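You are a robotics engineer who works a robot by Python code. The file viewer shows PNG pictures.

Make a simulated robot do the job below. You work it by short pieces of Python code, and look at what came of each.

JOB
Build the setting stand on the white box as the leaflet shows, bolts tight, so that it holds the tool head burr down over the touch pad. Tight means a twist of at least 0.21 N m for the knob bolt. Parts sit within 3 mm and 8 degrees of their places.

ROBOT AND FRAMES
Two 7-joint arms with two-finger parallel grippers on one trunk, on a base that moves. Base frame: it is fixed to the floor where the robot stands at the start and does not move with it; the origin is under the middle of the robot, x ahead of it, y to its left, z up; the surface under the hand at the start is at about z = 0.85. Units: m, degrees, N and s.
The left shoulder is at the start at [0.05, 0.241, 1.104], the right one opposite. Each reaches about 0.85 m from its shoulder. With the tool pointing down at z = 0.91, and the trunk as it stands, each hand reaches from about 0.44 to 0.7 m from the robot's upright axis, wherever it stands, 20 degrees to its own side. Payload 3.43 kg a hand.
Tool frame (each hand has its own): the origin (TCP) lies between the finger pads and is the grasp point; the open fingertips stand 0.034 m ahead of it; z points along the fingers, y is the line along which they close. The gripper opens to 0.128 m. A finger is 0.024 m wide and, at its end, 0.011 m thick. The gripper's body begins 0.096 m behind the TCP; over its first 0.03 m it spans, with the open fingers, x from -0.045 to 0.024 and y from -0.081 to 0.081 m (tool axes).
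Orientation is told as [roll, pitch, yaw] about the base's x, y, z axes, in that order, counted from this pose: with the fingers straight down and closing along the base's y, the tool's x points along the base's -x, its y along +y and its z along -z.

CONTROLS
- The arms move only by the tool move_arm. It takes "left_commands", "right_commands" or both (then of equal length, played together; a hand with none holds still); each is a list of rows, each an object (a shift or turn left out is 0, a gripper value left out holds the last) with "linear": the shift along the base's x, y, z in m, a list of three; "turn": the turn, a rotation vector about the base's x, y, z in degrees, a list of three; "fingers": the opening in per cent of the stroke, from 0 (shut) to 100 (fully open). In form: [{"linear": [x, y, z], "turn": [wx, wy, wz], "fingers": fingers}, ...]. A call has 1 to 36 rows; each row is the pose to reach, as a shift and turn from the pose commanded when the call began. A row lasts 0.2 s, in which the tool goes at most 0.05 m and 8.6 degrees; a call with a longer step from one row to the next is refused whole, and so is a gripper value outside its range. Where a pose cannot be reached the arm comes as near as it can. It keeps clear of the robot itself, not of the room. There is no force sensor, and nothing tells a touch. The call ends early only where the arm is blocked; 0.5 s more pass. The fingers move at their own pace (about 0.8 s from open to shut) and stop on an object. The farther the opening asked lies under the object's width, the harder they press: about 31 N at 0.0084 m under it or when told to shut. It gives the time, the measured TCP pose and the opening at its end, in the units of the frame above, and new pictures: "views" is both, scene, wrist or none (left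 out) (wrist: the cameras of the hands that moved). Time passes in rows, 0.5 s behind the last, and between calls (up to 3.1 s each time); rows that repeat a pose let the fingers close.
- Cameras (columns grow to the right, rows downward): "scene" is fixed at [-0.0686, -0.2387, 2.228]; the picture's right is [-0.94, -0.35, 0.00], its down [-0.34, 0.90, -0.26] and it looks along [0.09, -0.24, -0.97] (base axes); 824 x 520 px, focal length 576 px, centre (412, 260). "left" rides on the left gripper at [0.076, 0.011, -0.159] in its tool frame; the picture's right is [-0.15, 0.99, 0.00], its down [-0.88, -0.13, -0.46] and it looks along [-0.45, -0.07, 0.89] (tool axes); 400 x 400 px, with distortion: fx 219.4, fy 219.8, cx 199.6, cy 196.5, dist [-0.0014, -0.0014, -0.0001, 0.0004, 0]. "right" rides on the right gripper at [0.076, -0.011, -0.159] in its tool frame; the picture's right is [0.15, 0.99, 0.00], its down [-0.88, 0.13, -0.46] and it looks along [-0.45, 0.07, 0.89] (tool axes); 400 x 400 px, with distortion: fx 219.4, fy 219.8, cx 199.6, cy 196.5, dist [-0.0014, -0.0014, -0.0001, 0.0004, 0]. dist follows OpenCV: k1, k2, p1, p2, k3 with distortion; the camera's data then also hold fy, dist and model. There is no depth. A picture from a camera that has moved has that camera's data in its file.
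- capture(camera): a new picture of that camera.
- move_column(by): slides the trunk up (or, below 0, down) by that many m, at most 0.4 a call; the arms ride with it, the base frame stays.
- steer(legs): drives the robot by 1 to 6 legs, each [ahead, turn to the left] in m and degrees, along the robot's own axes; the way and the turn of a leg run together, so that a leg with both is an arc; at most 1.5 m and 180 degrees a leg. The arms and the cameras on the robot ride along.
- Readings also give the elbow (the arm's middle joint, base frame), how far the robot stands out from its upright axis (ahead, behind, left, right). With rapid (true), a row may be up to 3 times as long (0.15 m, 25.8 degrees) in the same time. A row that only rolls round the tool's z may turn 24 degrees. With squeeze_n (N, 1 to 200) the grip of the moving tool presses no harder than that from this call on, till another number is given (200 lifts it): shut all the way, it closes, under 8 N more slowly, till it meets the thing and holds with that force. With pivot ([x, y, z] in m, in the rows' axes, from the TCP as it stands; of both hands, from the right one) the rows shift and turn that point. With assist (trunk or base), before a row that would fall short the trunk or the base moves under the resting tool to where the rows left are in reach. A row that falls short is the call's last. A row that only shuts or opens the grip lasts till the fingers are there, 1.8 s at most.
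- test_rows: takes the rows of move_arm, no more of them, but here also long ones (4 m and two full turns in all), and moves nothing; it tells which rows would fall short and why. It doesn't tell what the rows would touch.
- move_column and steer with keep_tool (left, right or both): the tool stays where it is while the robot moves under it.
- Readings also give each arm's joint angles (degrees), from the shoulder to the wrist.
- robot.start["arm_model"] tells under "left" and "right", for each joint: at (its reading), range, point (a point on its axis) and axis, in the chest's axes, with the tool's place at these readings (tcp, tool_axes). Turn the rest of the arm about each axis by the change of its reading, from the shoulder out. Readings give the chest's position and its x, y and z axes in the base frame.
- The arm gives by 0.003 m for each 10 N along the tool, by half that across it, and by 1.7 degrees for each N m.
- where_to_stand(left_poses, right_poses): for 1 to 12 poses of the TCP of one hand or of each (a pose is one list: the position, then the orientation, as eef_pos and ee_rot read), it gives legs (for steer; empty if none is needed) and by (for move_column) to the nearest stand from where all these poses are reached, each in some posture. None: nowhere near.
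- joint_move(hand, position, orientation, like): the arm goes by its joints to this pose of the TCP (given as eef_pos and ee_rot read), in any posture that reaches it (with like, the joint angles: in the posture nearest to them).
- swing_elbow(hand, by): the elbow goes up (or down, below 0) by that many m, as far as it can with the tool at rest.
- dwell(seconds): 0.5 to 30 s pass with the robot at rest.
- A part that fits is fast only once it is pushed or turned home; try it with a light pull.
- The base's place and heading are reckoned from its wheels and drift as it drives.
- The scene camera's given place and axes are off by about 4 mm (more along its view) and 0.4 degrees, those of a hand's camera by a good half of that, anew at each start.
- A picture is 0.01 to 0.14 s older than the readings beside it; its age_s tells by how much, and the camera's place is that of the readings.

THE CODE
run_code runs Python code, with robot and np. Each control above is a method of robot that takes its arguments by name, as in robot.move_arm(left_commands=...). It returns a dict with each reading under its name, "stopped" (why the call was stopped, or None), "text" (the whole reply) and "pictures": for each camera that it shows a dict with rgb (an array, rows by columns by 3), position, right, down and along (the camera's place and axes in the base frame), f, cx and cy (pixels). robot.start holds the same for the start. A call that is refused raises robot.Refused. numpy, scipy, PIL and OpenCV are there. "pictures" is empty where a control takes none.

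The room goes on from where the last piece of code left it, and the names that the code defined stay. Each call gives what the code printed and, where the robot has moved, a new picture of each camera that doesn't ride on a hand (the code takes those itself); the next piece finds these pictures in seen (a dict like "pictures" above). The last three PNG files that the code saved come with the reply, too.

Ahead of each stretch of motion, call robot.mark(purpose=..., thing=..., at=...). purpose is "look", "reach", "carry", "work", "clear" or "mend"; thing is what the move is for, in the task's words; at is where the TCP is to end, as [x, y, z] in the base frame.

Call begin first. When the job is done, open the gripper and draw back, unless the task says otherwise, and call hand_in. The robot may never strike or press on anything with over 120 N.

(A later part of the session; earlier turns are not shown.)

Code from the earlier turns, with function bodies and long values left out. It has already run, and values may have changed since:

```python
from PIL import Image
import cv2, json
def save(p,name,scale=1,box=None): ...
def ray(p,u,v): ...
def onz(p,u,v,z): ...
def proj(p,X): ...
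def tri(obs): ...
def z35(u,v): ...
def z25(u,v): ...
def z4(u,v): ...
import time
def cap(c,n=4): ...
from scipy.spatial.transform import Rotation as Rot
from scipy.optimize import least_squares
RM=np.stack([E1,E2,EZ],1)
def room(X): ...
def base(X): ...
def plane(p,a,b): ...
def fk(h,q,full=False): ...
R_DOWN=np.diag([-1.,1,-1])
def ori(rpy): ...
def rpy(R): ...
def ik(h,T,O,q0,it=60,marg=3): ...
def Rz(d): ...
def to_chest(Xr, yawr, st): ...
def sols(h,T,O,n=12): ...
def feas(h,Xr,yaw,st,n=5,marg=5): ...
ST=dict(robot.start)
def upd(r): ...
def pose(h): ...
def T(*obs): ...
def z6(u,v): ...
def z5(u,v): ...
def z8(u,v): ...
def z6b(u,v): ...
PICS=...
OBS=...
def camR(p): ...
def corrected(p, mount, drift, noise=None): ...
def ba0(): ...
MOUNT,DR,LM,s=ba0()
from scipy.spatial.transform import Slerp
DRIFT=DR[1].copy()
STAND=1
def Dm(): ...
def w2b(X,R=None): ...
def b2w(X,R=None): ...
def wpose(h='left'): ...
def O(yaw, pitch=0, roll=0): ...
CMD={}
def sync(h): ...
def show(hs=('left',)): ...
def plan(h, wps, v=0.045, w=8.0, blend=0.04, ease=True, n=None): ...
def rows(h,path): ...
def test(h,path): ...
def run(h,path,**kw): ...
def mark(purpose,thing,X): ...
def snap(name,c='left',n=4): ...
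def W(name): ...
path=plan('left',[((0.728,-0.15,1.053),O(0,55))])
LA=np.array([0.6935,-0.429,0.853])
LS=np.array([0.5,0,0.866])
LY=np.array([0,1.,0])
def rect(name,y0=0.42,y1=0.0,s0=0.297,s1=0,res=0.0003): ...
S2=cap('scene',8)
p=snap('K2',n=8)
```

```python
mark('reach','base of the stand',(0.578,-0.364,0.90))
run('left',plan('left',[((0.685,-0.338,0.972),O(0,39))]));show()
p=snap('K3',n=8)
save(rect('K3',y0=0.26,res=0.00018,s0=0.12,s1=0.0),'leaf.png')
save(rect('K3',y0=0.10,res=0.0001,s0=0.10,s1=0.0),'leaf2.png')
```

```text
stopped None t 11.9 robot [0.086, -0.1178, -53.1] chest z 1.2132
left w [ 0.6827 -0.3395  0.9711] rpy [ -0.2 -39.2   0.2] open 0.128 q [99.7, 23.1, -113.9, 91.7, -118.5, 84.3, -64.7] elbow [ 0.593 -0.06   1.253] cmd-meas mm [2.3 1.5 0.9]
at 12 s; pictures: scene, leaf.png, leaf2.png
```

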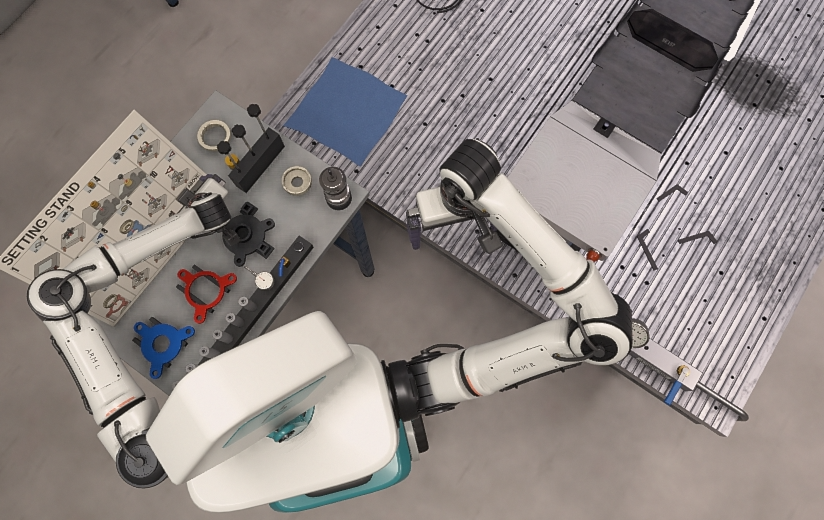

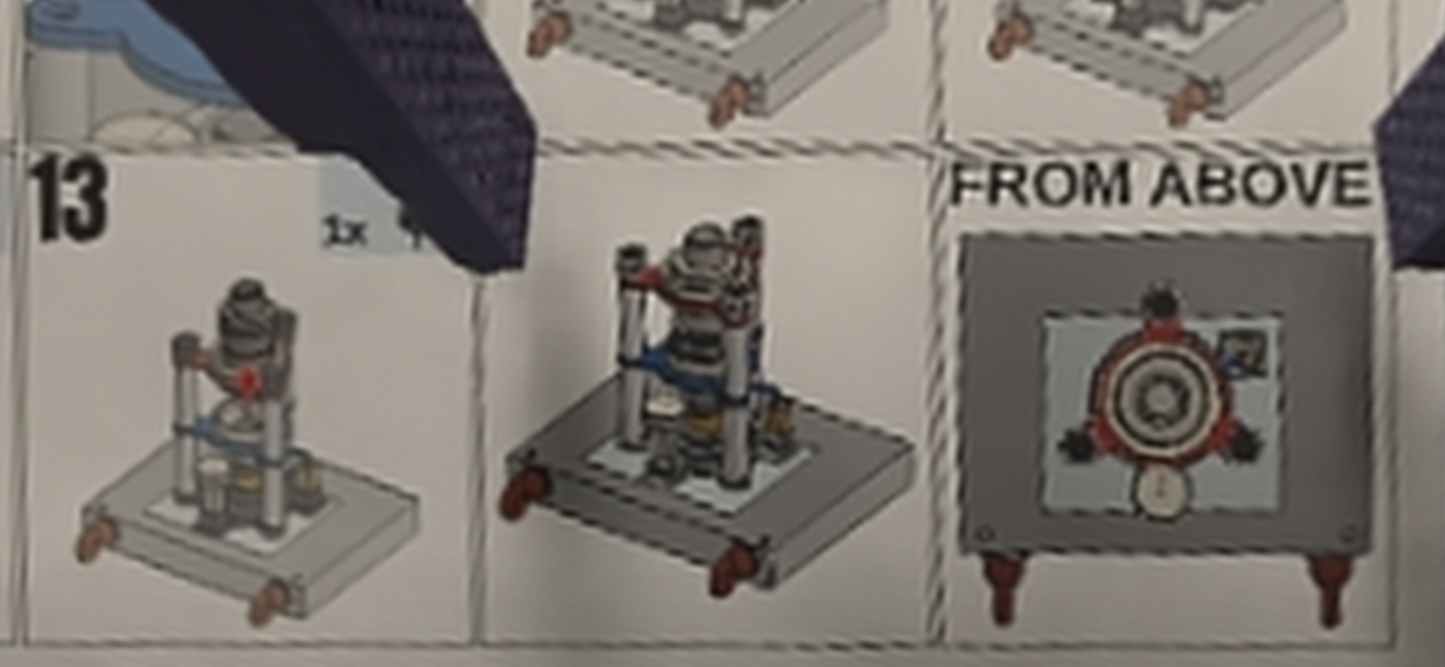

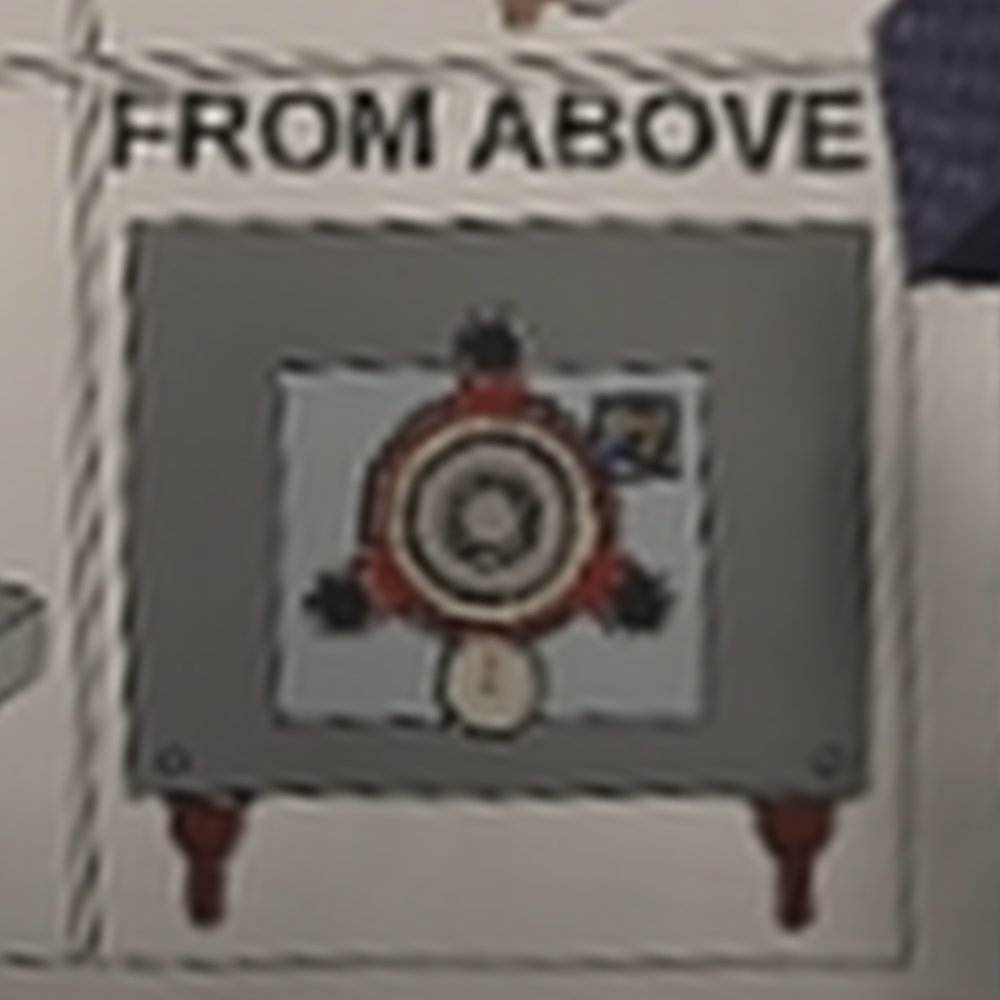

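```python
run('left',plan('left',[((0.578,-0.364,0.965),O(0,0),58)]));show()
p=snap('B1',n=6)
save(p,'l.png',4,(40,0,380,260))
```

```text
stopped None t 13.7 robot [0.086, -0.1178, -53.1] chest z 1.2132
left w [ 0.5772 -0.3635  0.9648] rpy [ 0.1  0.1 -0.4] open 0.0742 q [93.5, 22.8, -97.7, 79.4, -85.5, 84.4, -82.9] elbow [ 0.595 -0.065  1.227] cmd-meas mm [ 0.8 -0.5  0.2]
at 14 s; pictures: scene, l.png
```

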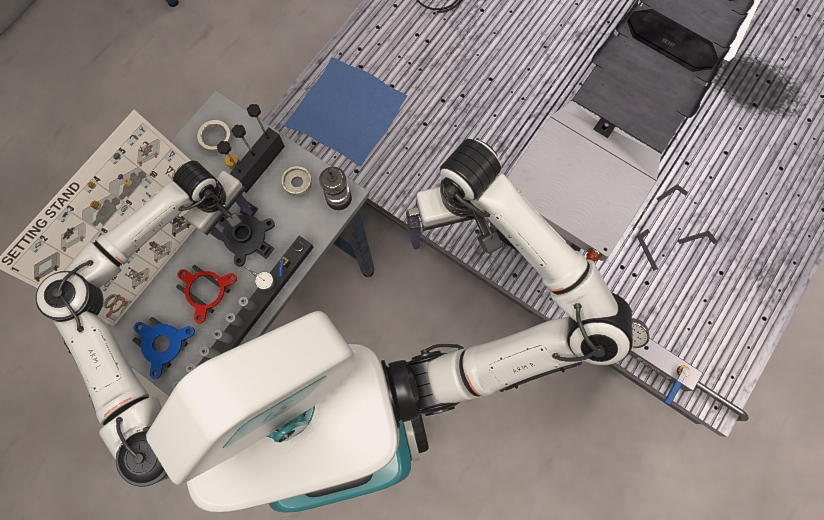

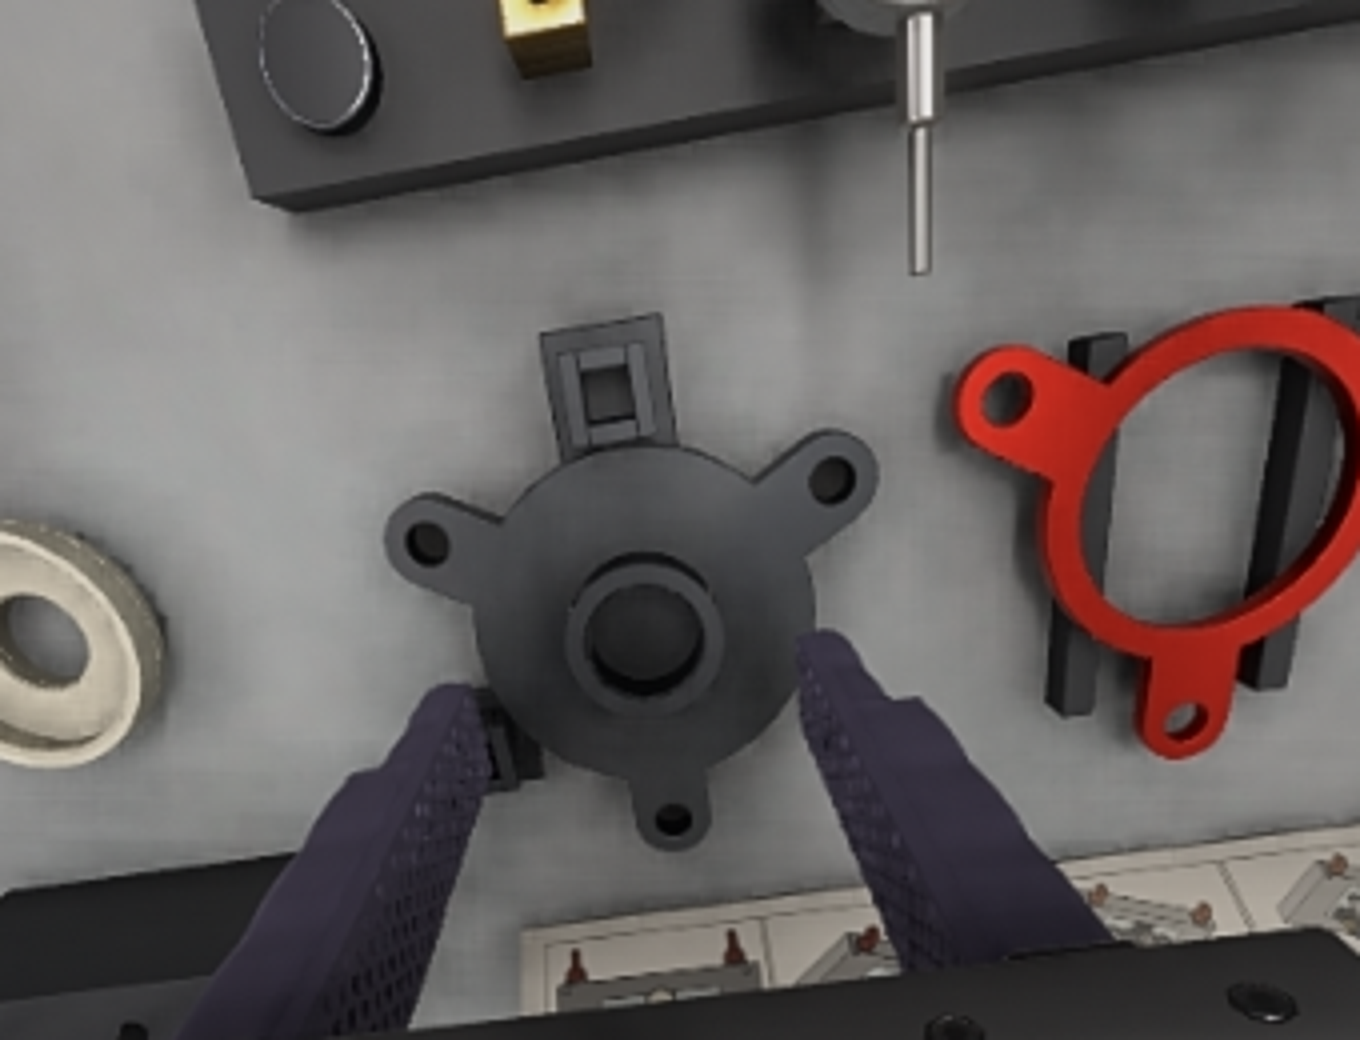

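```python
from scipy.ndimage import map_coordinates, gaussian_filter
from PIL import ImageDraw
def circ(c,r,a0=0,a1=360,n=None,R=None):
    n=n or max(12,int(abs(a1-a0)/360*max(32,r*2*np.pi/0.0012)))
    a=np.radians(np.linspace(a0,a1,n,endpoint=abs(a1-a0)<360));R=np.eye(3) if R is None else R
    P=np.array(c)+r*np.stack([np.cos(a),np.sin(a),0*a],1)@R.T;Tn=np.stack([-np.sin(a),np.cos(a),0*a],1)@R.T
    return P,Tn
def seg(a,b,n=12):
    a=np.array(a,float);b=np.array(b,float);t=np.linspace(0,1,n)[:,None];return a+t*(b-a),np.tile((b-a)/np.linalg.norm(b-a),(n,1))
def fingermask(q):
    im=q['rgb'].astype(float);b=gaussian_filter(im,(0.8,0.8,0))
    m=((b[...,2]-b[...,1]>7)&(b[...,0]-b[...,1]>1.5)&(b[...,2]<125)&(b[...,2]>b[...,0])).astype(np.uint8)
    m=cv2.morphologyEx(m,cv2.MORPH_OPEN,np.ones((3,3),np.uint8));return cv2.dilate(m,np.ones((5,5),np.uint8))>0
def edges(q,P,Tn,w,pol=0,thr=2.0,mask=None,chan=None):
    uv=proj(q,P);t=proj(q,P+1e-4*Tn)-uv;t/=np.linalg.norm(t,axis=1,keepdims=True);nrm=np.stack([t[:,1],-t[:,0]],1)
    s=np.arange(-w-1,w+1.01,0.25);xy=uv[:,None]+s[None,:,None]*nrm[:,None]-0.5
    im=q['rgb'].astype(float)
    if chan is not None: im=(im@np.array(chan,float))[...,None]
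    prof=0
    for k in (-0.6,0,0.6):
        z=xy+k*t[:,None];prof=prof+np.stack([map_coordinates(im[...,c],[z[...,1],z[...,0]],order=1,mode='nearest') for c in range(im.shape[2])],-1)/3
    g=prof[:,4:]-prof[:,:-4];sg=s[2:-2]
    if pol==0: G=np.sqrt((g**2).mean(-1))
    else: G=np.maximum(0,pol*g.mean(-1))
    from scipy.ndimage import gaussian_filter1d
    G=gaussian_filter1d(G,1.0,axis=1)
    k=np.argmax((G*np.exp(-0.5*(sg/(1.2*w))**2))[:,2:-2],1)+2;i=np.arange(len(k))
    for _ in range(2): k=np.clip(k+(G[i,k+1]>G[i,k]).astype(int)-(G[i,k-1]>G[i,k]).astype(int),1,G.shape[1]-2)
    a,b,c=G[i,k-1],G[i,k],G[i,k+1];d=np.clip(0.5*(a-c)/np.minimum(a-2*b+c,-1e-9),-1,1)
    e=uv+(sg[k]+0.25*d)[:,None]*nrm
    H,Wd=im.shape[:2];ok=(b>thr)&(b>=a)&(b>=c)&(e[:,0]>1)&(e[:,1]>1)&(e[:,0]<Wd-1)&(e[:,1]<H-1)
    if mask is not None: ok&=~mask[np.clip(e[:,1].astype(int),0,H-1),np.clip(e[:,0].astype(int),0,Wd-1)]
    return e,nrm,ok
def fit(qs,model,x0,ws=(3,2,1.25),prior=None,masks=None,thr=2.0,chan=None,verbose=True):
    # model(x,i) -> list of (P,Tn[,pol]) for picture i ; pol=+1: brighter on the right of the tangent seen from above (outside for ccw circle)
    x=np.array(x0,float);x0=x.copy()
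    if isinstance(qs,dict): qs=[qs]
    for w in ws:
        E=[[edges(q,c[0],c[1],w,pol=(-c[2] if len(c)>2 else 0),thr=thr,mask=None if masks is None else masks[i],chan=chan) for c in model(x,i)] for i,q in enumerate(qs)]
        def f(x):
            r=[]
            for i,q in enumerate(qs):
                for c,(e,nr,ok) in zip(model(x,i),E[i]): r.append((((proj(q,c[0])-e)*nr).sum(1))[ok])
            if prior is not None: r.append(0.3*(x-x0)/np.array(prior))
            return np.concatenate(r)
        s=least_squares(f,x,loss='cauchy',f_scale=0.3,x_scale=1e-3);x=s.x
    if verbose: print('fit',x,'n',len(s.fun),'med px',np.median(abs(s.fun)).round(2))
    fit.E=E;fit.res=np.median(abs(s.fun));return x
def overlay(q,curves,name,box=None,scale=6,pad=12,pts=None,E=None,gain=1.0):
    uvs=[proj(q,c[0]) for c in curves]
    if box is None:
        a=np.vstack(uvs);box=(int(a[:,0].min()-pad),int(a[:,1].min()-pad),int(a[:,0].max()+pad),int(a[:,1].max()+pad))
    rgb=q['rgb'] if gain==1 else (255*(q['rgb']/255.)**(1/gain)).astype(np.uint8)
    im=Image.fromarray(rgb).crop(box);im=im.resize((int(im.width*scale),int(im.height*scale)),Image.BICUBIC);d=ImageDraw.Draw(im)
    for uv in uvs:
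        for u,v in (uv-box[:2])*scale: d.ellipse([u-1,v-1,u+1,v+1],fill=(0,255,0))
    if E:
        for e,nr,ok in E:
            for u,v in (e[ok]-box[:2])*scale: d.point([u,v],fill=(255,0,255))
    if pts is not None:
        for u,v in (proj(q,pts)-box[:2])*scale: d.line([u-5,v,u+5,v],fill=(255,0,0));d.line([u,v-5,u,v+5],fill=(255,0,0))
    if name: im.save(name)
    return im
def pol2(r,a): return np.array([r*np.cos(np.radians(a)),r*np.sin(np.radians(a)),0])
# base model: x,y,z(top of ears),yaw/100, bolt circle radius, hole r, boss dz, boss inner r, boss outer r, disc r
def m_base(x,i=0):
    c=np.array(x[:3]);yaw=x[3]*1000;out=[]
    for k in range(3): out.append(circ(c+pol2(x[4],yaw+120*k),x[5],n=32)+(1,))
    out.append(circ(c+[0,0,x[6]],x[7],n=60)+(1,))
    for k in range(3): out.append(circ(c+pol2(x[4],yaw+120*k),x[9],yaw+120*k-85,yaw+120*k+85,n=20)+(1,))
    return out
x0=[0.578,-0.3635,0.863,0,0.068,0.006,0.012,0.016,0.021,0.012]
q=W('B1');x=fit(q,m_base,x0,prior=[1,1,1e-6,1,1,1,1,1,1,1],ws=(4,2,1.25))
overlay(q,m_base(x),'o.png',scale=8,E=fit.E[0],gain=1.5)
```

```text
fit [ 0.5779 -0.3625  0.863  -0.      0.0682  0.0065  0.0141  0.0173  0.021   0.0129] n 223 med px 0.11
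at 14 s; pictures: o.png
```

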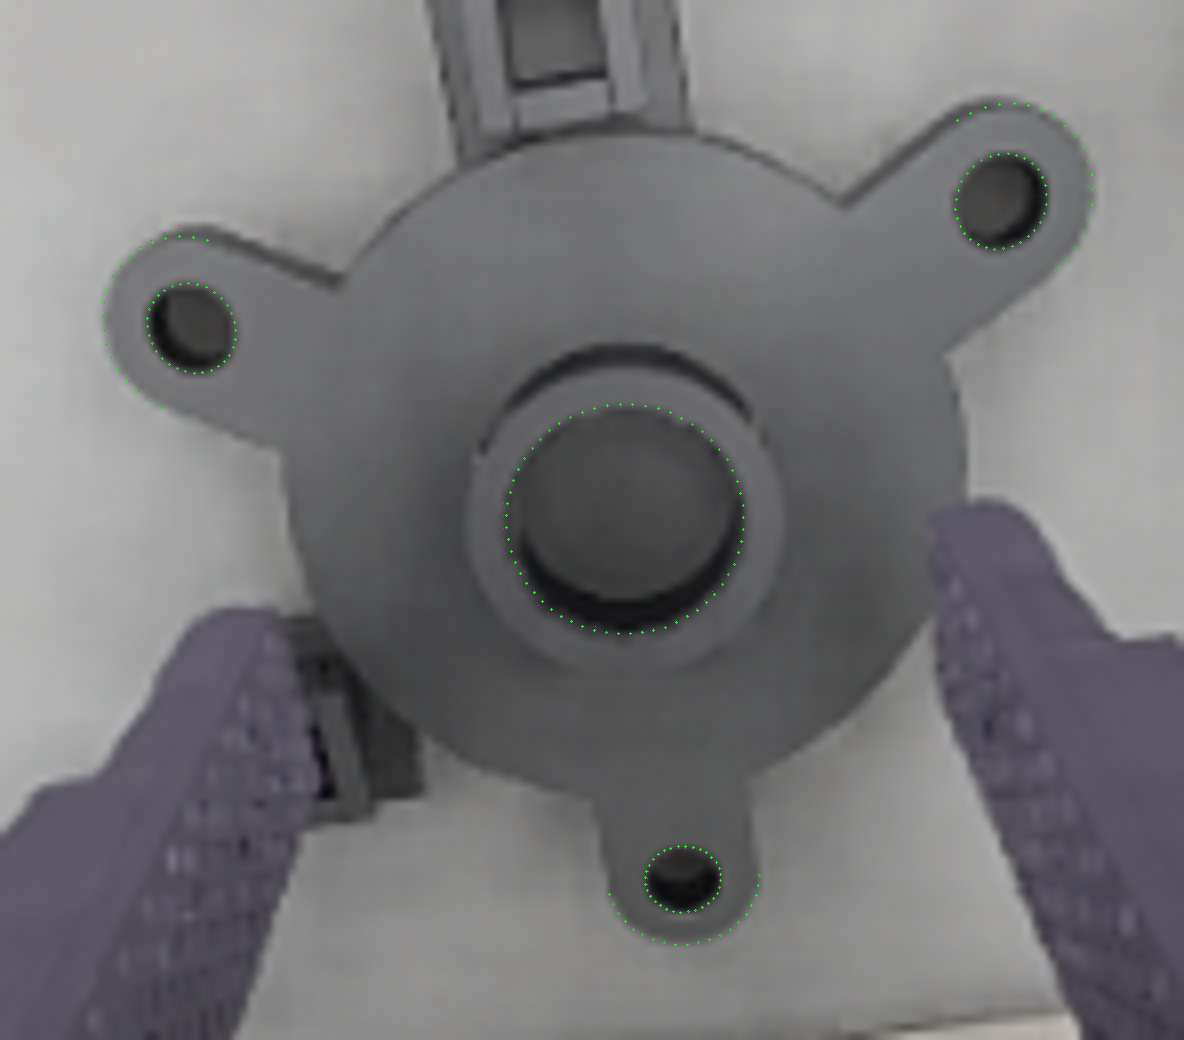

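```python
PICS['S2']=dict(p=S2,cam='scene',stand=None)
NOISE={}
def W(name):
    v=PICS[name];return corrected(v['p'],MOUNT[v['cam']],DR[v['stand']],NOISE.get(name))
def refine(pic,X,r,pol=0,ws=(2.5,1.5,1.2),chan=None,minfrac=0.7):
    q=W(pic);uv=proj(q,X)[0];H,Wd=q['rgb'].shape[:2]
    if not(3<uv[0]<Wd-3 and 3<uv[1]<H-3): return None
    m=fingermask(q) if PICS[pic]['cam']!='scene' else None
    if m is not None and (m[int(uv[1]),int(uv[0])] or uv[1]>(262-0.1*uv[0] if PICS[pic]['cam']=='left' else 222+0.12*uv[0])): return None
    try: x=fit(q,lambda x,i:[circ([x[0],x[1],X[2]],x[2],n=40)+((pol,) if pol else ())],[X[0],X[1],r],ws=ws,masks=[m],verbose=False,chan=chan,prior=[1,1,0.002])
    except Exception as e: return None
    if fit.E[0][0][2].mean()<minfrac or fit.res>0.22: return None
    return tuple(proj(q,[x[0],x[1],X[2]])[0]),x[2]
spec={'base':(0.0065,1,None),'red':(0.0065,1,(1,-1,0)),'blue':(0.0065,1,(-1,0,1))}
for n in LM:
    k=n[:-1]
    if k in spec:
        r,pol,ch=spec[k];new={}
        for pic in ['S2','L0','R0','L1','R1','B1']:
            o=refine(pic,LM[n],r,pol,chan=ch)
            if o: new[pic]=o[0];print(n,pic,np.round(o[0]-proj(W(pic),LM[n])[0],1),round(o[1]*1e3,1),end=' | ')
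        print()
        if len(new)>=2: OBS[n]=new
# leaflet features by local matching of rectified pictures
def rect2(name,res=0.0005):
    q=W(name);ys=np.arange(0.42,0,-res);ss=np.arange(0.297,0,-res);X=LA+ys[None,:,None]*LY+ss[:,None,None]*LS
    uv=proj(q,X.reshape(-1,3)).reshape(len(ss),len(ys),2).astype(np.float32)
    g=cv2.remap(cv2.cvtColor(q['rgb'],cv2.COLOR_RGB2GRAY),uv[...,0]-.5,uv[...,1]-.5,cv2.INTER_CUBIC).astype(np.float32)
    bad=fingermask(q)|(np.mgrid[:400,:400][0]>255-0.1*np.mgrid[:400,:400][1]) if PICS[name]['cam']=='left' else np.zeros(q['rgb'].shape[:2],bool)
    ok=cv2.remap((~bad).astype(np.float32),uv[...,0],uv[...,1],cv2.INTER_LINEAR)>0.99
    return g,ok,ys,ss
RC={k:rect2(k) for k in ['K1','K2','K3','L1','B1','L0','S']}
cnt=0
for iy in range(60,560,54):
  for ix in range(60,800,54):
    h=30;vis=[k for k in RC if RC[k][1][iy-h-12:iy+h+12,ix-h-12:ix+h+12].all()]
    if len([k for k in vis if k!='S'])<2: continue
    ref=vis[0];Tm=RC[ref][0][iy-h:iy+h,ix-h:ix+h];ob={}
    if cv2.cornerMinEigenVal(cv2.GaussianBlur(Tm,(0,0),3),41)[h,h]<0.6: continue
    for k in vis:
        sgm=1.0 if k[0]=='K' else 3
        m=cv2.matchTemplate(cv2.GaussianBlur(RC[k][0][iy-h-12:iy+h+12,ix-h-12:ix+h+12],(0,0),1.5),cv2.GaussianBlur(Tm,(0,0),1.5 if k[0]=='K' else 3),cv2.TM_CCOEFF_NORMED)
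        a,b=np.unravel_index(m.argmax(),m.shape)
        if m.max()<0.88 or not(0<a<24 and 0<b<24): continue
        dy=a-12+0.5*(m[a-1,b]-m[a+1,b])/(m[a-1,b]-2*m[a,b]+m[a+1,b]);dx=b-12+0.5*(m[a,b-1]-m[a,b+1])/(m[a,b-1]-2*m[a,b]+m[a,b+1])
        ob[k]=tuple(proj(W(k),LA+(0.42-(ix+dx)*0.0005)*LY+(0.297-(iy+dy)*0.0005)*LS)[0])
    if len(ob)>=3: n=f'lf{ix}_{iy}';OBS[n]=ob;LM[n]=LA+(0.42-ix*0.0005)*LY+(0.297-iy*0.0005)*LS;cnt+=1
print(cnt)
from scipy.sparse import lil_matrix
EXTRA=[]
def ba(sig=0.35):
    global MOUNT
    names=[n for n in OBS if len(OBS[n])>=2];pics=sorted({k for n in names for k in OBS[n]});hp=[k for k in pics if PICS[k]['cam']!='scene']
    stands=sorted({PICS[k]['stand'] for k in hp}-{0})
    o1=18;o2=o1+3*len(stands);o3=o2+6*len(hp)
    def un(x):
        M=dict(scene=x[:6],left=x[6:12],right=x[12:18]);D={None:np.zeros(3),0:np.zeros(3)};D.update(zip(stands,x[o1:o2].reshape(-1,3)))
        return M,D,dict(zip(hp,x[o2:o3].reshape(-1,6))),x[o3:].reshape(-1,3)
    idx={k:[i for i,n in enumerate(names) if k in OBS[n]] for k in pics};uvs={k:np.array([OBS[names[i]][k] for i in idx[k]]) for k in pics}
    def f(x):
        M,D,N,X=un(x);r=[]
        for k in pics:
            v=PICS[k];r.append(((proj(corrected(v['p'],M[v['cam']],D[v['stand']],N.get(k)),X[idx[k]])-uvs[k])/sig).ravel())
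        r=np.concatenate(r);r=np.sign(r)*np.sqrt(4*np.log1p(r*r/4))
        pr=[M['scene']/[.003,.003,.005,.005,.005,.005],M['left']/[.002,.002,.002,.003,.003,.003],M['right']/[.002,.002,.002,.003,.003,.003]]+[N[k]/[.0007,.0007,.0007,.002,.002,.002] for k in hp]+[g(M) for g in EXTRA]
        return np.concatenate([r]+pr)
    x0=np.concatenate([MOUNT['scene'],MOUNT['left'],MOUNT['right']]+[DR[s] for s in stands]+[NOISE.get(k,np.zeros(6)) for k in hp]+[LM[n] for n in names])
    s=least_squares(f,x0,x_scale=1e-3,max_nfev=30);M,D,N,X=un(s.x)
    MOUNT=M;DR.update(D);NOISE.update(N);LM.update(zip(names,X))
    cov=np.linalg.pinv(s.jac.T@s.jac);print('rms',np.sqrt(np.mean(s.fun**2)),'left',M['left']*1e3,'sd',np.sqrt(np.diag(cov))[6:12]*1e3)
t0=time.time();ba();print(time.time()-t0)
DRIFT=DR[1].copy();print(DRIFT,{k:(v*1e3).round(1) for k,v in NOISE.items()})
for n,X in LM.items():
    if n[:2]!='lf':print(n,X)
```

```text
blueA S2 [0.2 0.3] 5.4 | blueA L0 [ 0.6 -0.4] 4.6 | blueA R0 [0.2 0.2] 4.6 | blueA L1 [0.1 0.1] 5.6 | 
blueB S2 [ 0. -0.] 5.4 | blueB L0 [ 0.1 -0.3] 5.2 | blueB R0 [-0.3  0.4] 4.6 | blueB L1 [0.5 0.3] 5.6 | 
blueC S2 [0.5 0.1] 5.4 | blueC L0 [-0.2 -0.3] 5.0 | blueC R0 [0.4 0.3] 4.6 | blueC L1 [ 0.4 -0.2] 5.6 | 
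redA S2 [0.  0.1] 5.4 | redA L0 [0.5 0.1] 5.1 | redA R0 [-0.   0.2] 4.6 | redA L1 [0.4 0.2] 5.1 | redA R1 [0.4 0.7] 4.4 | redA B1 [ 0.4 -0.1] 6.4 | 
redB S2 [0.3 0.2] 5.4 | redB R0 [-0.3 -0.3] 4.7 | redB L1 [-0.2  0.3] 5.3 | redB R1 [-0.2  0.4] 4.6 | 
redC S2 [-0.2  0.2] 5.1 | redC R0 [-0.  -0.4] 4.4 | redC L1 [-0.1  0.1] 5.0 | redC R1 [-0.5  0.1] 4.8 | redC B1 [-1.7  0.3] 6.0 | 
baseA S2 [ 0.  -0.2] 6.0 | baseA L0 [-0.3  0.6] 5.9 | baseA L1 [0.2 0.4] 5.7 | baseA B1 [0.1 0.4] 6.5 | 
baseB S2 [ 0.3 -0.2] 5.9 | baseB L0 [-0.1  0.2] 5.9 | baseB R0 [0.8 1.1] 8.5 | baseB L1 [0.1 0.3] 6.0 | baseB R1 [1.6 1. ] 7.9 | baseB B1 [ 0.1 -0.3] 6.6 | 
baseC S2 [0.4 0.4] 5.9 | baseC L0 [0.1 0.1] 5.3 | baseC R0 [-0.3  1.2] 8.3 | baseC B1 [ 1.  -0.9] 6.2 | 
36
rms 0.41831506897299786 left [-0.5501 -1.2978 -0.98   -0.7666 -0.0514 -0.4921] sd [1.3142 1.0915 0.8938 2.0397 1.6233 1.7375]
3.159390926361084
[ 0.0007 -0.0001 -0.0316] {'B1': array([ 0.2, -0.1,  0. ,  0.2, -0.2,  0. ]), 'K1': array([-0.3,  0.1, -0.2,  0.1, -0.4, -0.8]), 'K2': array([-0.5, -0.1,  0.1, -0. , -0.1, -1.5]), 'K3': array([ 0.5,  0.2,  0.2, -0.4,  0.9,  0.8]), 'L0': array([ 0.1, -0.1, -0. , -0.4,  0. ,  1.6]), 'L1': array([-0.1, -0.2, -0.3,  0.2, -0.2, -0.4]), 'R0': array([-0. ,  0.1,  0. ,  0. ,  0.5, -0.2]), 'R1': array([ 0. , -0. ,  0.1,  0.2, -0.8, -0.1])}
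blueA [ 0.5304 -0.1019  0.8686]
blueB [0.5303 0.0153 0.8693]
blueC [ 0.6319 -0.0435  0.8686]
redA [ 0.5293 -0.2592  0.8701]
redB [ 0.5298 -0.1422  0.8704]
redC [ 0.6307 -0.2009  0.8706]
baseA [ 0.5441 -0.4226  0.863 ]
baseB [ 0.5441 -0.3046  0.864 ]
baseC [ 0.6461 -0.3637  0.8637]
dial [ 0.4384 -0.2985  0.9347]
pad [ 0.4335 -0.4109  0.9021]
cup [ 0.5514 -0.5492  0.8777]
burr [ 0.447  -0.58    1.0205]
yellow [ 0.7193 -0.4977  0.8814]
boxL [ 0.0955 -0.8001  0.9596]
boxR [-0.1667 -0.7976  0.9632]
leafA [ 0.6906 -0.4255  0.8551]
cloth [ 0.5225 -0.752   0.6301]
sp1 [ 0.4383 -0.2338  0.9579]
sp2 [ 0.4381 -0.1886  0.9606]
sp3 [ 0.4379 -0.1435  0.9605]
sp4 [ 0.4385 -0.0985  0.9589]
sp5 [ 0.4381 -0.0535  0.9601]
sp6 [ 0.4391 -0.0086  0.9562]
tabcorner [ 0.3942 -0.6409  0.8443]
at 14 s; pictures: none, as the robot has not moved
```

```python
def toolcam(name):
    # camera of picture expressed in the tool frame
    v=PICS[name];p=v['p'];t,R=v['tcp'];Rc=R.T@camR(p);tc=R.T@(p['position']-t)
    return tc,Rc
for k in ['K1','K2','K3','B1']: print(k,toolcam(k)[0],toolcam(k)[1][:,2])
TC0=np.mean([toolcam(k)[0] for k in ['K1','K2','K3','B1']],0);RC0=Rot.from_matrix([toolcam(k)[1] for k in ['K1','K2','K3','B1']]).mean().as_matrix()
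def TQ(name):
    m=MOUNT['left'];q=dict(PICS[name]['p']);R=RC0@Rot.from_rotvec(m[3:]).as_matrix();q.update(position=TC0+RC0@m[:3],right=R[:,0],down=R[:,1],along=R[:,2]);return q
def fing(w):
    out=[]
    for s in (-1,1):
        y=s*w/2
        out+=[seg((.012,y,.034),(-.012,y,.034),8),seg((.012,y,.034),(.012,y,-.04),20),seg((-.012,y,.034),(-.012,y,-.04),20),seg((.012,y,.034),(.012,y+s*.011,.034),6)]
    return out
a=overlay(TQ('K3'),fing(.128),None,box=(70,130,340,250),scale=5,gain=1.6);b=overlay(TQ('B1'),fing(.0742),None,box=(70,130,340,250),scale=5,gain=1.6)
def stack(ims,name,vert=True):
    Wd=max(i.width for i in ims) if vert else sum(i.width for i in ims);H=sum(i.height for i in ims) if vert else max(i.height for i in ims)
    o=Image.new('RGB',(Wd,H));k=0
    for i in ims: o.paste(i,(0,k) if vert else (k,0));k+=i.height if vert else i.width
    o.save(name)
stack([a,b],'o.png')
```

```text
K1 [ 0.0751  0.0116 -0.1604] [-0.4505 -0.0634  0.8905]
K2 [ 0.0763  0.0113 -0.1589] [-0.4507 -0.0658  0.8902]
K3 [ 0.0769  0.0114 -0.1591] [-0.4506 -0.0658  0.8903]
B1 [ 0.0774  0.0105 -0.1582] [-0.453  -0.0664  0.8891]
at 14 s; pictures: o.png
```

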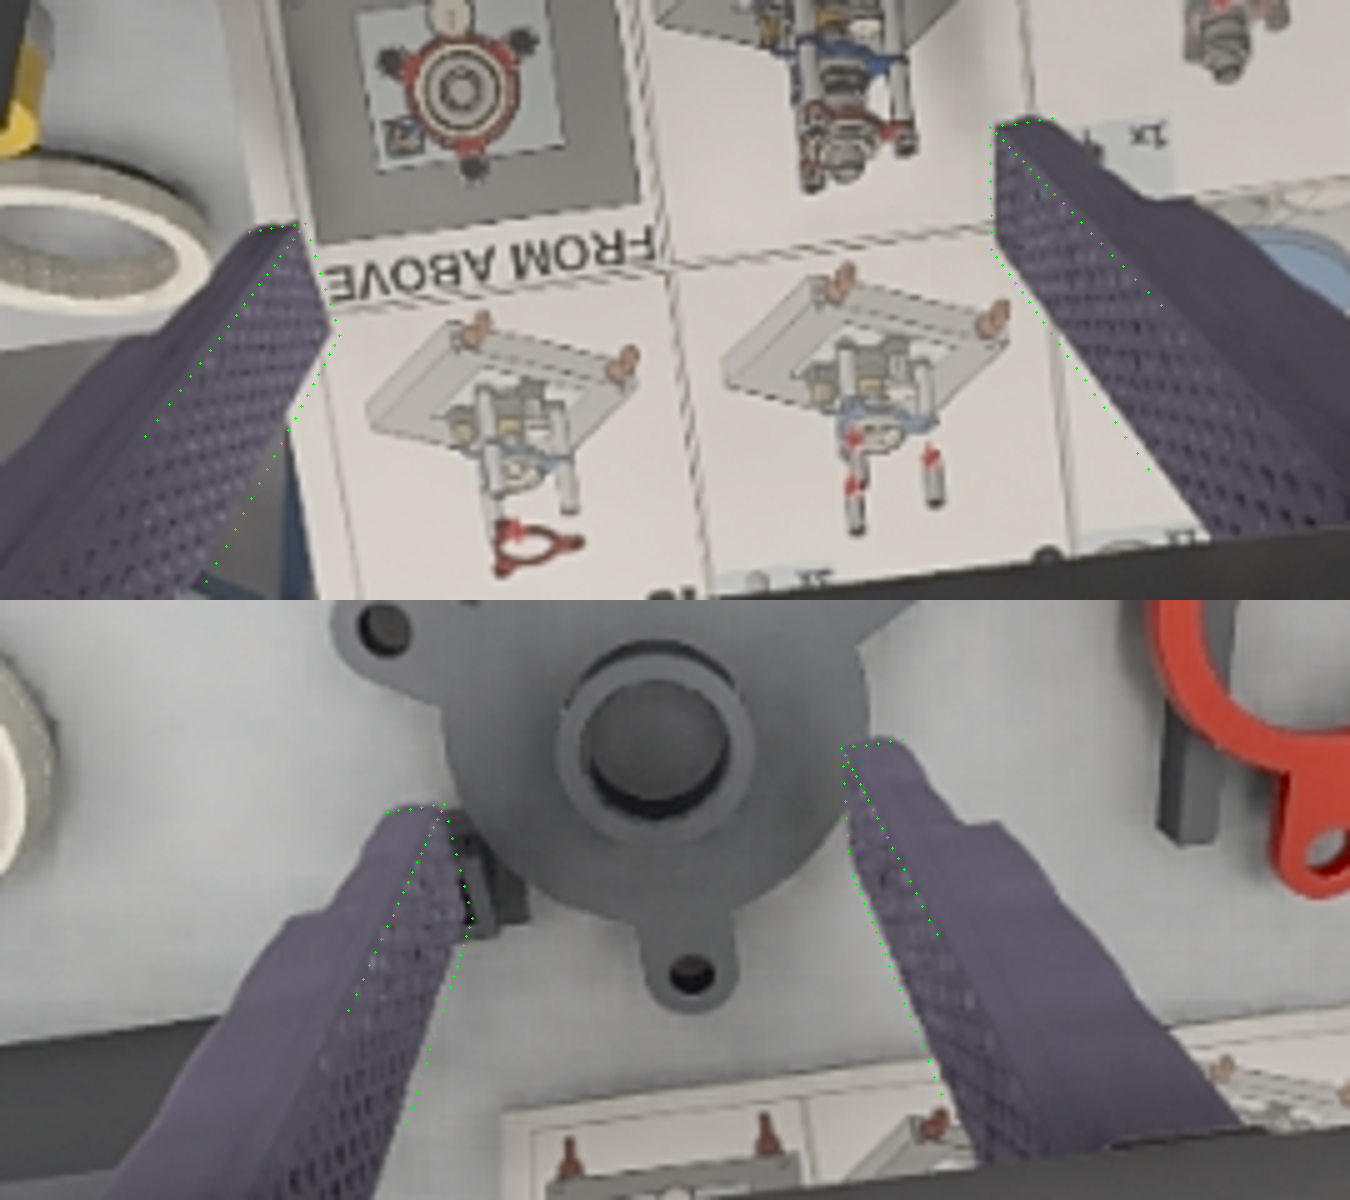

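```python
PICS['L0']['tcp']=(np.array(robot.start['left_eef_pos']),ori(robot.start['left_ee_rot']))
PICS['L1']['tcp']=(np.array([0.2696,-0.4465,1.3062]),ori([0,0,-53.3]))
print([toolcam(k) [0] for k in ('L0','L1')],[toolcam(k)[1][:,2] for k in ('L0','L1')])
TC0=np.mean([toolcam(k)[0] for k in ['L0','L1']],0);RC0=Rot.from_matrix([toolcam(k)[1] for k in ['L0','L1']]).mean().as_matrix()
def tcp_pic(name):
    q=W(name);t=TQ(name);R=camR(q)@camR(t).T;return q['position']-R@t['position'],R
def resync(name): CMD['left']=w2b(*tcp_pic(name))
def grip(f,h='left',n=1,**kw):
    return run(h,[(CMD[h][0],CMD[h][1],f)]*n,**kw)
def cw(h='left'): return b2w(*CMD[h])
print(tcp_pic('B1')[0],rpy(tcp_pic('B1')[1]))
xb=fit(W('B1'),m_base,[0.578,-0.3635,0.8635,0,0.068,0.0065,0.014,0.0173,0.021,0.013],prior=[1,1,1e-6,1,1,1,1,1,1,1]);print('yaw',xb[3]*1000)
resync('B1')
G=np.array([xb[0],xb[1],0.9005])
path=plan('left',[(G,O(0))],v=0.025);path+= [(path[-1][0],path[-1][1],None),(path[-1][0],path[-1][1],0)]
run('left',path);show()
p=snap('B2');print(tcp_pic('B2')[0])
save(p,'l.png',4,(80,40,320,260))
```

```text
[array([ 0.076 ,  0.0108, -0.1588]), array([ 0.0764,  0.0125, -0.1575])] [array([-0.4522, -0.0673,  0.8894]), array([-0.4503, -0.0677,  0.8903])]
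[ 0.5773 -0.365   0.9649] [ 0.0357  0.0239 -0.1708]
fit [ 0.578  -0.3636  0.8635  0.      0.0679  0.0064  0.014   0.0172  0.021   0.0129] n 223 med px 0.1
yaw 0.021132623425736772
stopped None t 15.9 robot [0.086, -0.1178, -53.1] chest z 1.2132
left w [ 0.5776 -0.3643  0.899 ] rpy [ 0.2 -0.1  0.3] open 0.0461 q [87.4, 22.1, -100.4, 77.7, -90.0, 78.5, -82.6] elbow [ 0.593 -0.072  1.195] cmd-meas mm [0.4 0.8 1.5]
[ 0.5781 -0.3634  0.8999]
at 16 s; pictures: scene, l.png
```

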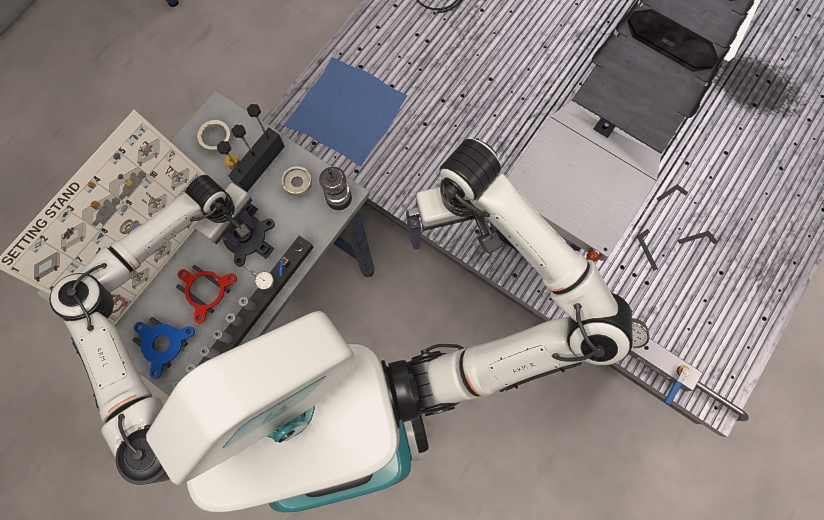

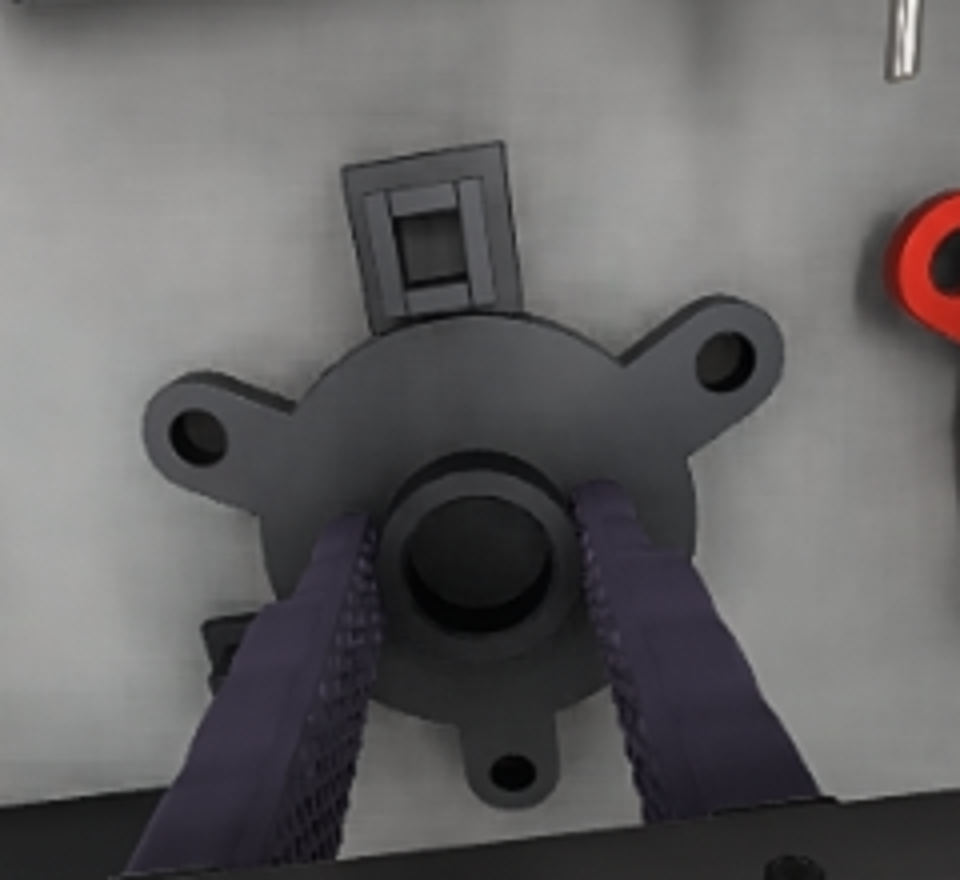

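```python
TC0=np.array([0.0762,0.0112,-0.1588]);RC0=Rot.from_matrix([toolcam(k)[1] for k in ['L0','L1','K1','K2','K3','B1','B2']]).mean().as_matrix()
def rob():
    x,y,h=ST['robot x, y, heading'];p=b2w([x,y,0]);return np.array([p[0],p[1],h+13.8+np.degrees(DRIFT[2])])
print(rob())
mark('carry','base of the stand',(-0.033,-0.8955,1.01))
path=plan('left',[((0.578,-0.3636,0.98),O(0)),((0.52,-0.24,1.085),O(-19.4))],blend=0.05)
run('left',path);show()
p=snap('B3')
def steer(legs,**kw):
    # drive, then take the commanded way as the first guess of where the robot truly is
    global DRIFT,STAND
    x,y,h=rob();h=np.radians(h)
    for d,t in legs:
        t=np.radians(t);c=d*np.sinc(t/2/np.pi);x+=c*np.cos(h+t/2);y+=c*np.sin(h+t/2);h+=t
    r=upd(robot.steer(legs=legs,**kw))
    if r['stopped']: print('STOPPED',r['text'])
    xr,yr,hr=ST['robot x, y, heading'];th=h-np.radians(hr+13.8);pr=Rot.from_rotvec([0,0,th]).as_matrix()@room([xr,yr,0])
    old=rob();DRIFT=np.array([x-pr[0],y-pr[1],th]);STAND+=1;DR[STAND]=DRIFT.copy();sync('left');sync('right')
    print('reckoned',old.round(3),'commanded',rob().round(3))
if ST['left_width']>0.04:
    steer([[0,-70.6],[0.39,0]]);show()
    p=snap('B4');snap('B4r','right');save(p,'l.png',2.5)
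```

```text
[  0.1093  -0.0975 -41.1115]
stopped None t 18.4 robot [0.086, -0.1178, -53.1] chest z 1.2129
left w [ 0.5205 -0.2391  1.0831] rpy [ -0.    0.1 -19.1] open 0.0461 q [106.4, 42.8, -89.4, 112.3, -74.3, 96.2, -87.5] elbow [0.611 0.045 1.279] cmd-meas mm [-0.5 -0.9  1.9]
reckoned [  -0.019   -0.456 -110.112] commanded [  -0.035   -0.46  -111.712]
stopped None t 24.0 robot [-0.114, -0.4421, -122.1] chest z 1.2125
left w [-0.0358 -0.8935  1.0823] rpy [ -0.1   0.2 -89.8] open 0.0461 q [106.3, 42.7, -89.3, 112.3, -74.4, 96.2, -87.4] elbow [ 0.263 -0.885  1.282] cmd-meas mm [0. 0. 0.]
at 24 s; pictures: scene, l.png
```

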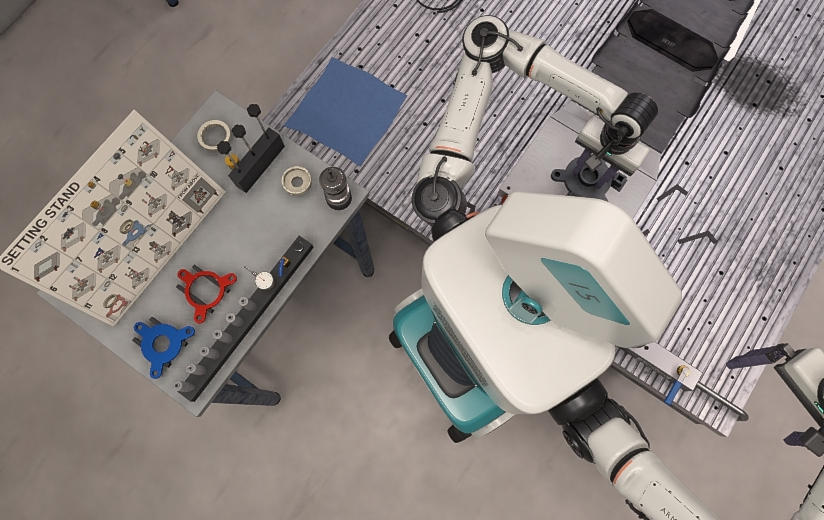

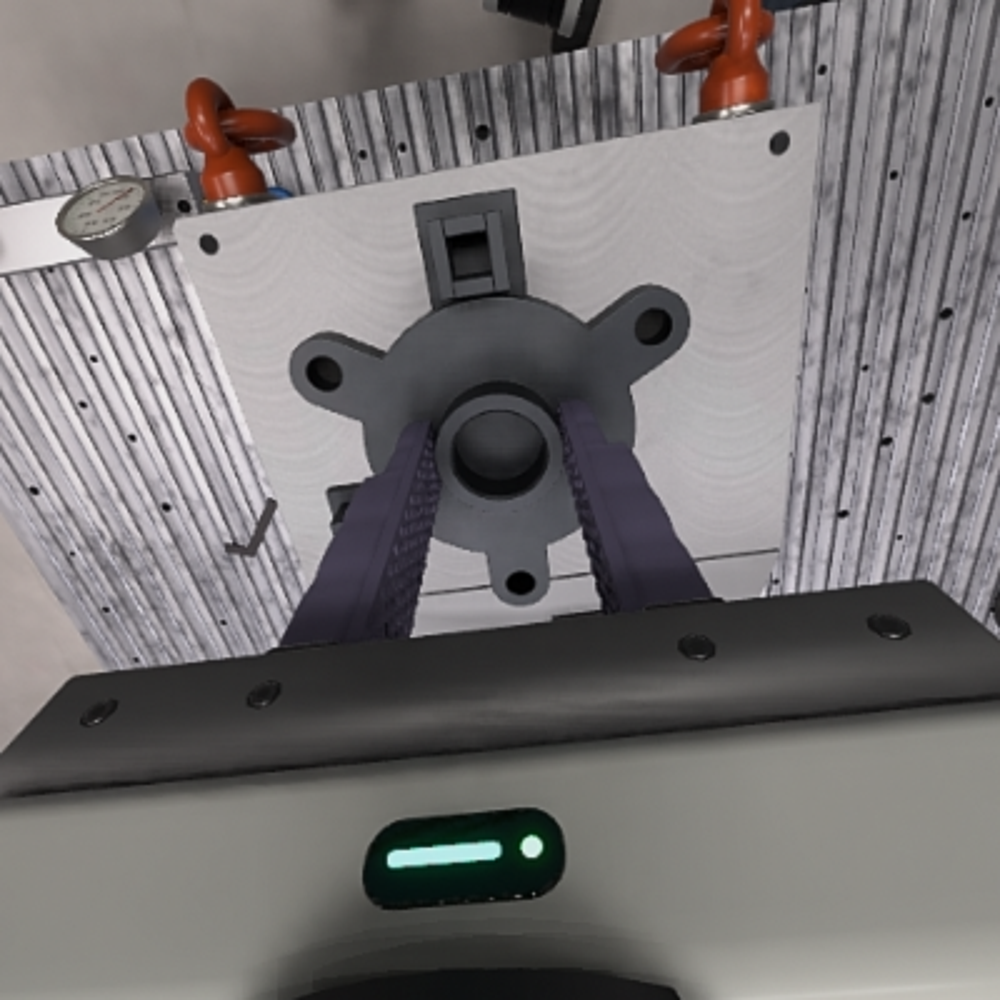

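```python
q=W('B4')
for n,uv in dict(boxL=z25(779,143),boxR=z25(208,243)).items():
    X=onz(q,*uv,0.96);o=refine('B4',X,0.004,1);print(n,X,o);OBS[n]['B4']=o[0]
    for k in ['S','L1','R1']:
        if k in OBS[n]:
            X=onz(W(k),*OBS[n][k],0.96);qq=W(k);u,v=proj(qq,X)[0]
            g=qq['rgb'].astype(float).mean(2);i0,j0=int(v)-3,int(u)-3;pt=g[i0:i0+7,j0:j0+7];wt=np.maximum(0,np.median(pt)-pt-8)
            yy,xx=np.mgrid[:7,:7]+0.5;c=(j0+(wt*xx).sum()/wt.sum(),i0+(wt*yy).sum()/wt.sum());print(k,np.array(c)-[u,v]);OBS[n][k]=c
ba();DRIFT=DR[STAND].copy();print(DRIFT,LM['boxL'],LM['boxR'],rob())
zb=(LM['boxL'][2]+LM['boxR'][2])/2
def m_box(x,i=0):
    cx,y0,yaw,wd,dp,hx,hy=x[:7];R=Rz(yaw*1000);c=np.array([cx,y0,zb]);f=lambda a,b:c+R@[a,b,0]
    return [seg(f(-wd/2+.05,0),f(wd/2-.05,0),40),seg(f(wd/2,-.005),f(wd/2,-dp+.01),40),seg(f(-wd/2,-.005),f(-wd/2,-dp+.06),40),seg(f(wd/2-.01,-dp),f(-0.03,-dp),40),circ(f(hx,-hy),.004,n=20)+(1,),circ(f(-hx,-hy),.004,n=20)+(1,)]
q=W('B4');xx=fit(q,m_box,[-0.0355,-0.785,0,0.29,0.228,0.131,0.014],masks=[fingermask(q)],ws=(4,2,1.2));XBOX=xx
a=overlay(q,m_box(xx),None,box=(50,20,350,260),scale=4)
# held base in the tool frame
def held_base(name):
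    t=TQ(name)
    def m(x,i=0):
        R=R_DOWN@Rot.from_rotvec(np.array(x[3:6])*10).as_matrix()
        return [(P@R.T+x[:3],Tn@R.T,pl) for P,Tn,pl in m_base([0,0,0,0,0.068,0.0064,0.014,0.0172,0.021,0.0129])]
    x=fit(t,m,[0,0,0.0365,0,0,0],masks=[fingermask(t)]);print(name,'in tool mm',x[:3]*1e3,'deg',np.degrees(x[3:]*10));return x
for k in ['B2','B3','B4']: hb=held_base(k)
# leaflet drawing
def m_lf(x,i=0):
    y0,y1,s0,s1,sh,ro=x[:6];f=lambda y,s:LA+(y+sh*10*(s-.05))*LY+(s+ro*10*(y-.05))*LS;Rl=np.stack([LY,LS,np.cross(LY,LS)],1)
    m=.003
    return [seg(f(y0,s0+m),f(y0,s1-m),30),seg(f(y1,s0+m),f(y1,s1-m),30),seg(f(y0+.013,s0),f(y1-.013,s0),30),seg(f(y0+m,s1),f(y1-m,s1),30)]
q3=W('K3');xl=fit(q3,m_lf,[0.1-.0868,0.1-.0125,0.1-.0797,0.1-.0222,0,0],ws=(3,2,1.2))
y0,y1,s0,s1,sh,ro=xl;f=lambda y,s:LA+(y+sh*10*(s-.05))*LY+(s+ro*10*(y-.05))*LS;Rl=np.stack([LY,LS,np.cross(LY,LS)],1)
ml=lambda x,i=0:[circ(f(x[0],x[1]),x[2],R=Rl,n=60)]
for r0 in (0.0103,0.0088):
    c=fit(q3,ml,[0.1-.0491,0.1-.0517,r0],ws=(1.2,1));print('from left edge',(y1-c[0])/(y1-y0),'from front edge',(c[1]-s0)/(s1-s0),'aspect',(s1-s0)/(y1-y0),XBOX[4]/XBOX[3])
b=overlay(q3,m_lf(xl)+ml(c),None,scale=8,pad=5)
stack([a,b],'o.png')
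```

```text
boxL [ 0.0997 -0.8069  0.96  ] ((np.float64(311.8772300240145), np.float64(57.30843267159341)), np.float64(0.00436561871580546))
S [ 0.1644 -0.0179]
L1 [ 0.2092 -0.1106]
boxR [-0.1613 -0.8093  0.96  ] ((np.float64(83.60729473699993), np.float64(97.85961769960628)), np.float64(0.004336546303241264))
S [-0.0194 -0.0508]
R1 [-0.0995  0.2863]
rms 0.41556951836461403 left [-0.5422 -1.2674 -1.0493 -0.7007 -0.0247 -0.4995] sd [1.3142 1.0917 0.8887 2.0358 1.6233 1.73  ]
[ 0.0077  0.003  -0.08  ] [ 0.095  -0.8015  0.9575] [-0.1671 -0.7991  0.9606] [  -0.0341   -0.4516 -112.8849]
fit [-0.0347 -0.7878 -0.0006  0.2954  0.226   0.1294  0.0123] n 159 med px 0.2
fit [ 0.0005 -0.0005  0.0364  0.      0.0001 -0.0005] n 208 med px 0.15
B2 in tool mm [ 0.5367 -0.4987 36.375 ] deg [ 0.0196  0.0513 -0.2881]
fit [ 0.0006 -0.0005  0.0364  0.0001  0.0002 -0.0005] n 201 med px 0.16
B3 in tool mm [ 0.5543 -0.4637 36.4102] deg [ 0.0772  0.1104 -0.2956]
fit [ 0.0004 -0.0004  0.0365 -0.0003  0.0001 -0.0007] n 209 med px 0.13
B4 in tool mm [ 0.4203 -0.4304 36.486 ] deg [-0.1935  0.0456 -0.3798]
fit [ 0.0128  0.0872  0.0208  0.0783 -0.0003  0.0002] n 120 med px 0.13
fit [0.0505 0.0486 0.0102] n 60 med px 0.09
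from left edge 0.49249999832147134 from front edge 0.4823575230950272 aspect 0.7728327901319988 0.7652496814919426
fit [0.0507 0.0486 0.0087] n 60 med px 0.07
from left edge 0.4908777125934233 from front edge 0.48258481339474346 aspect 0.7728327901319988 0.7652496814919426
at 24 s; pictures: o.png
```

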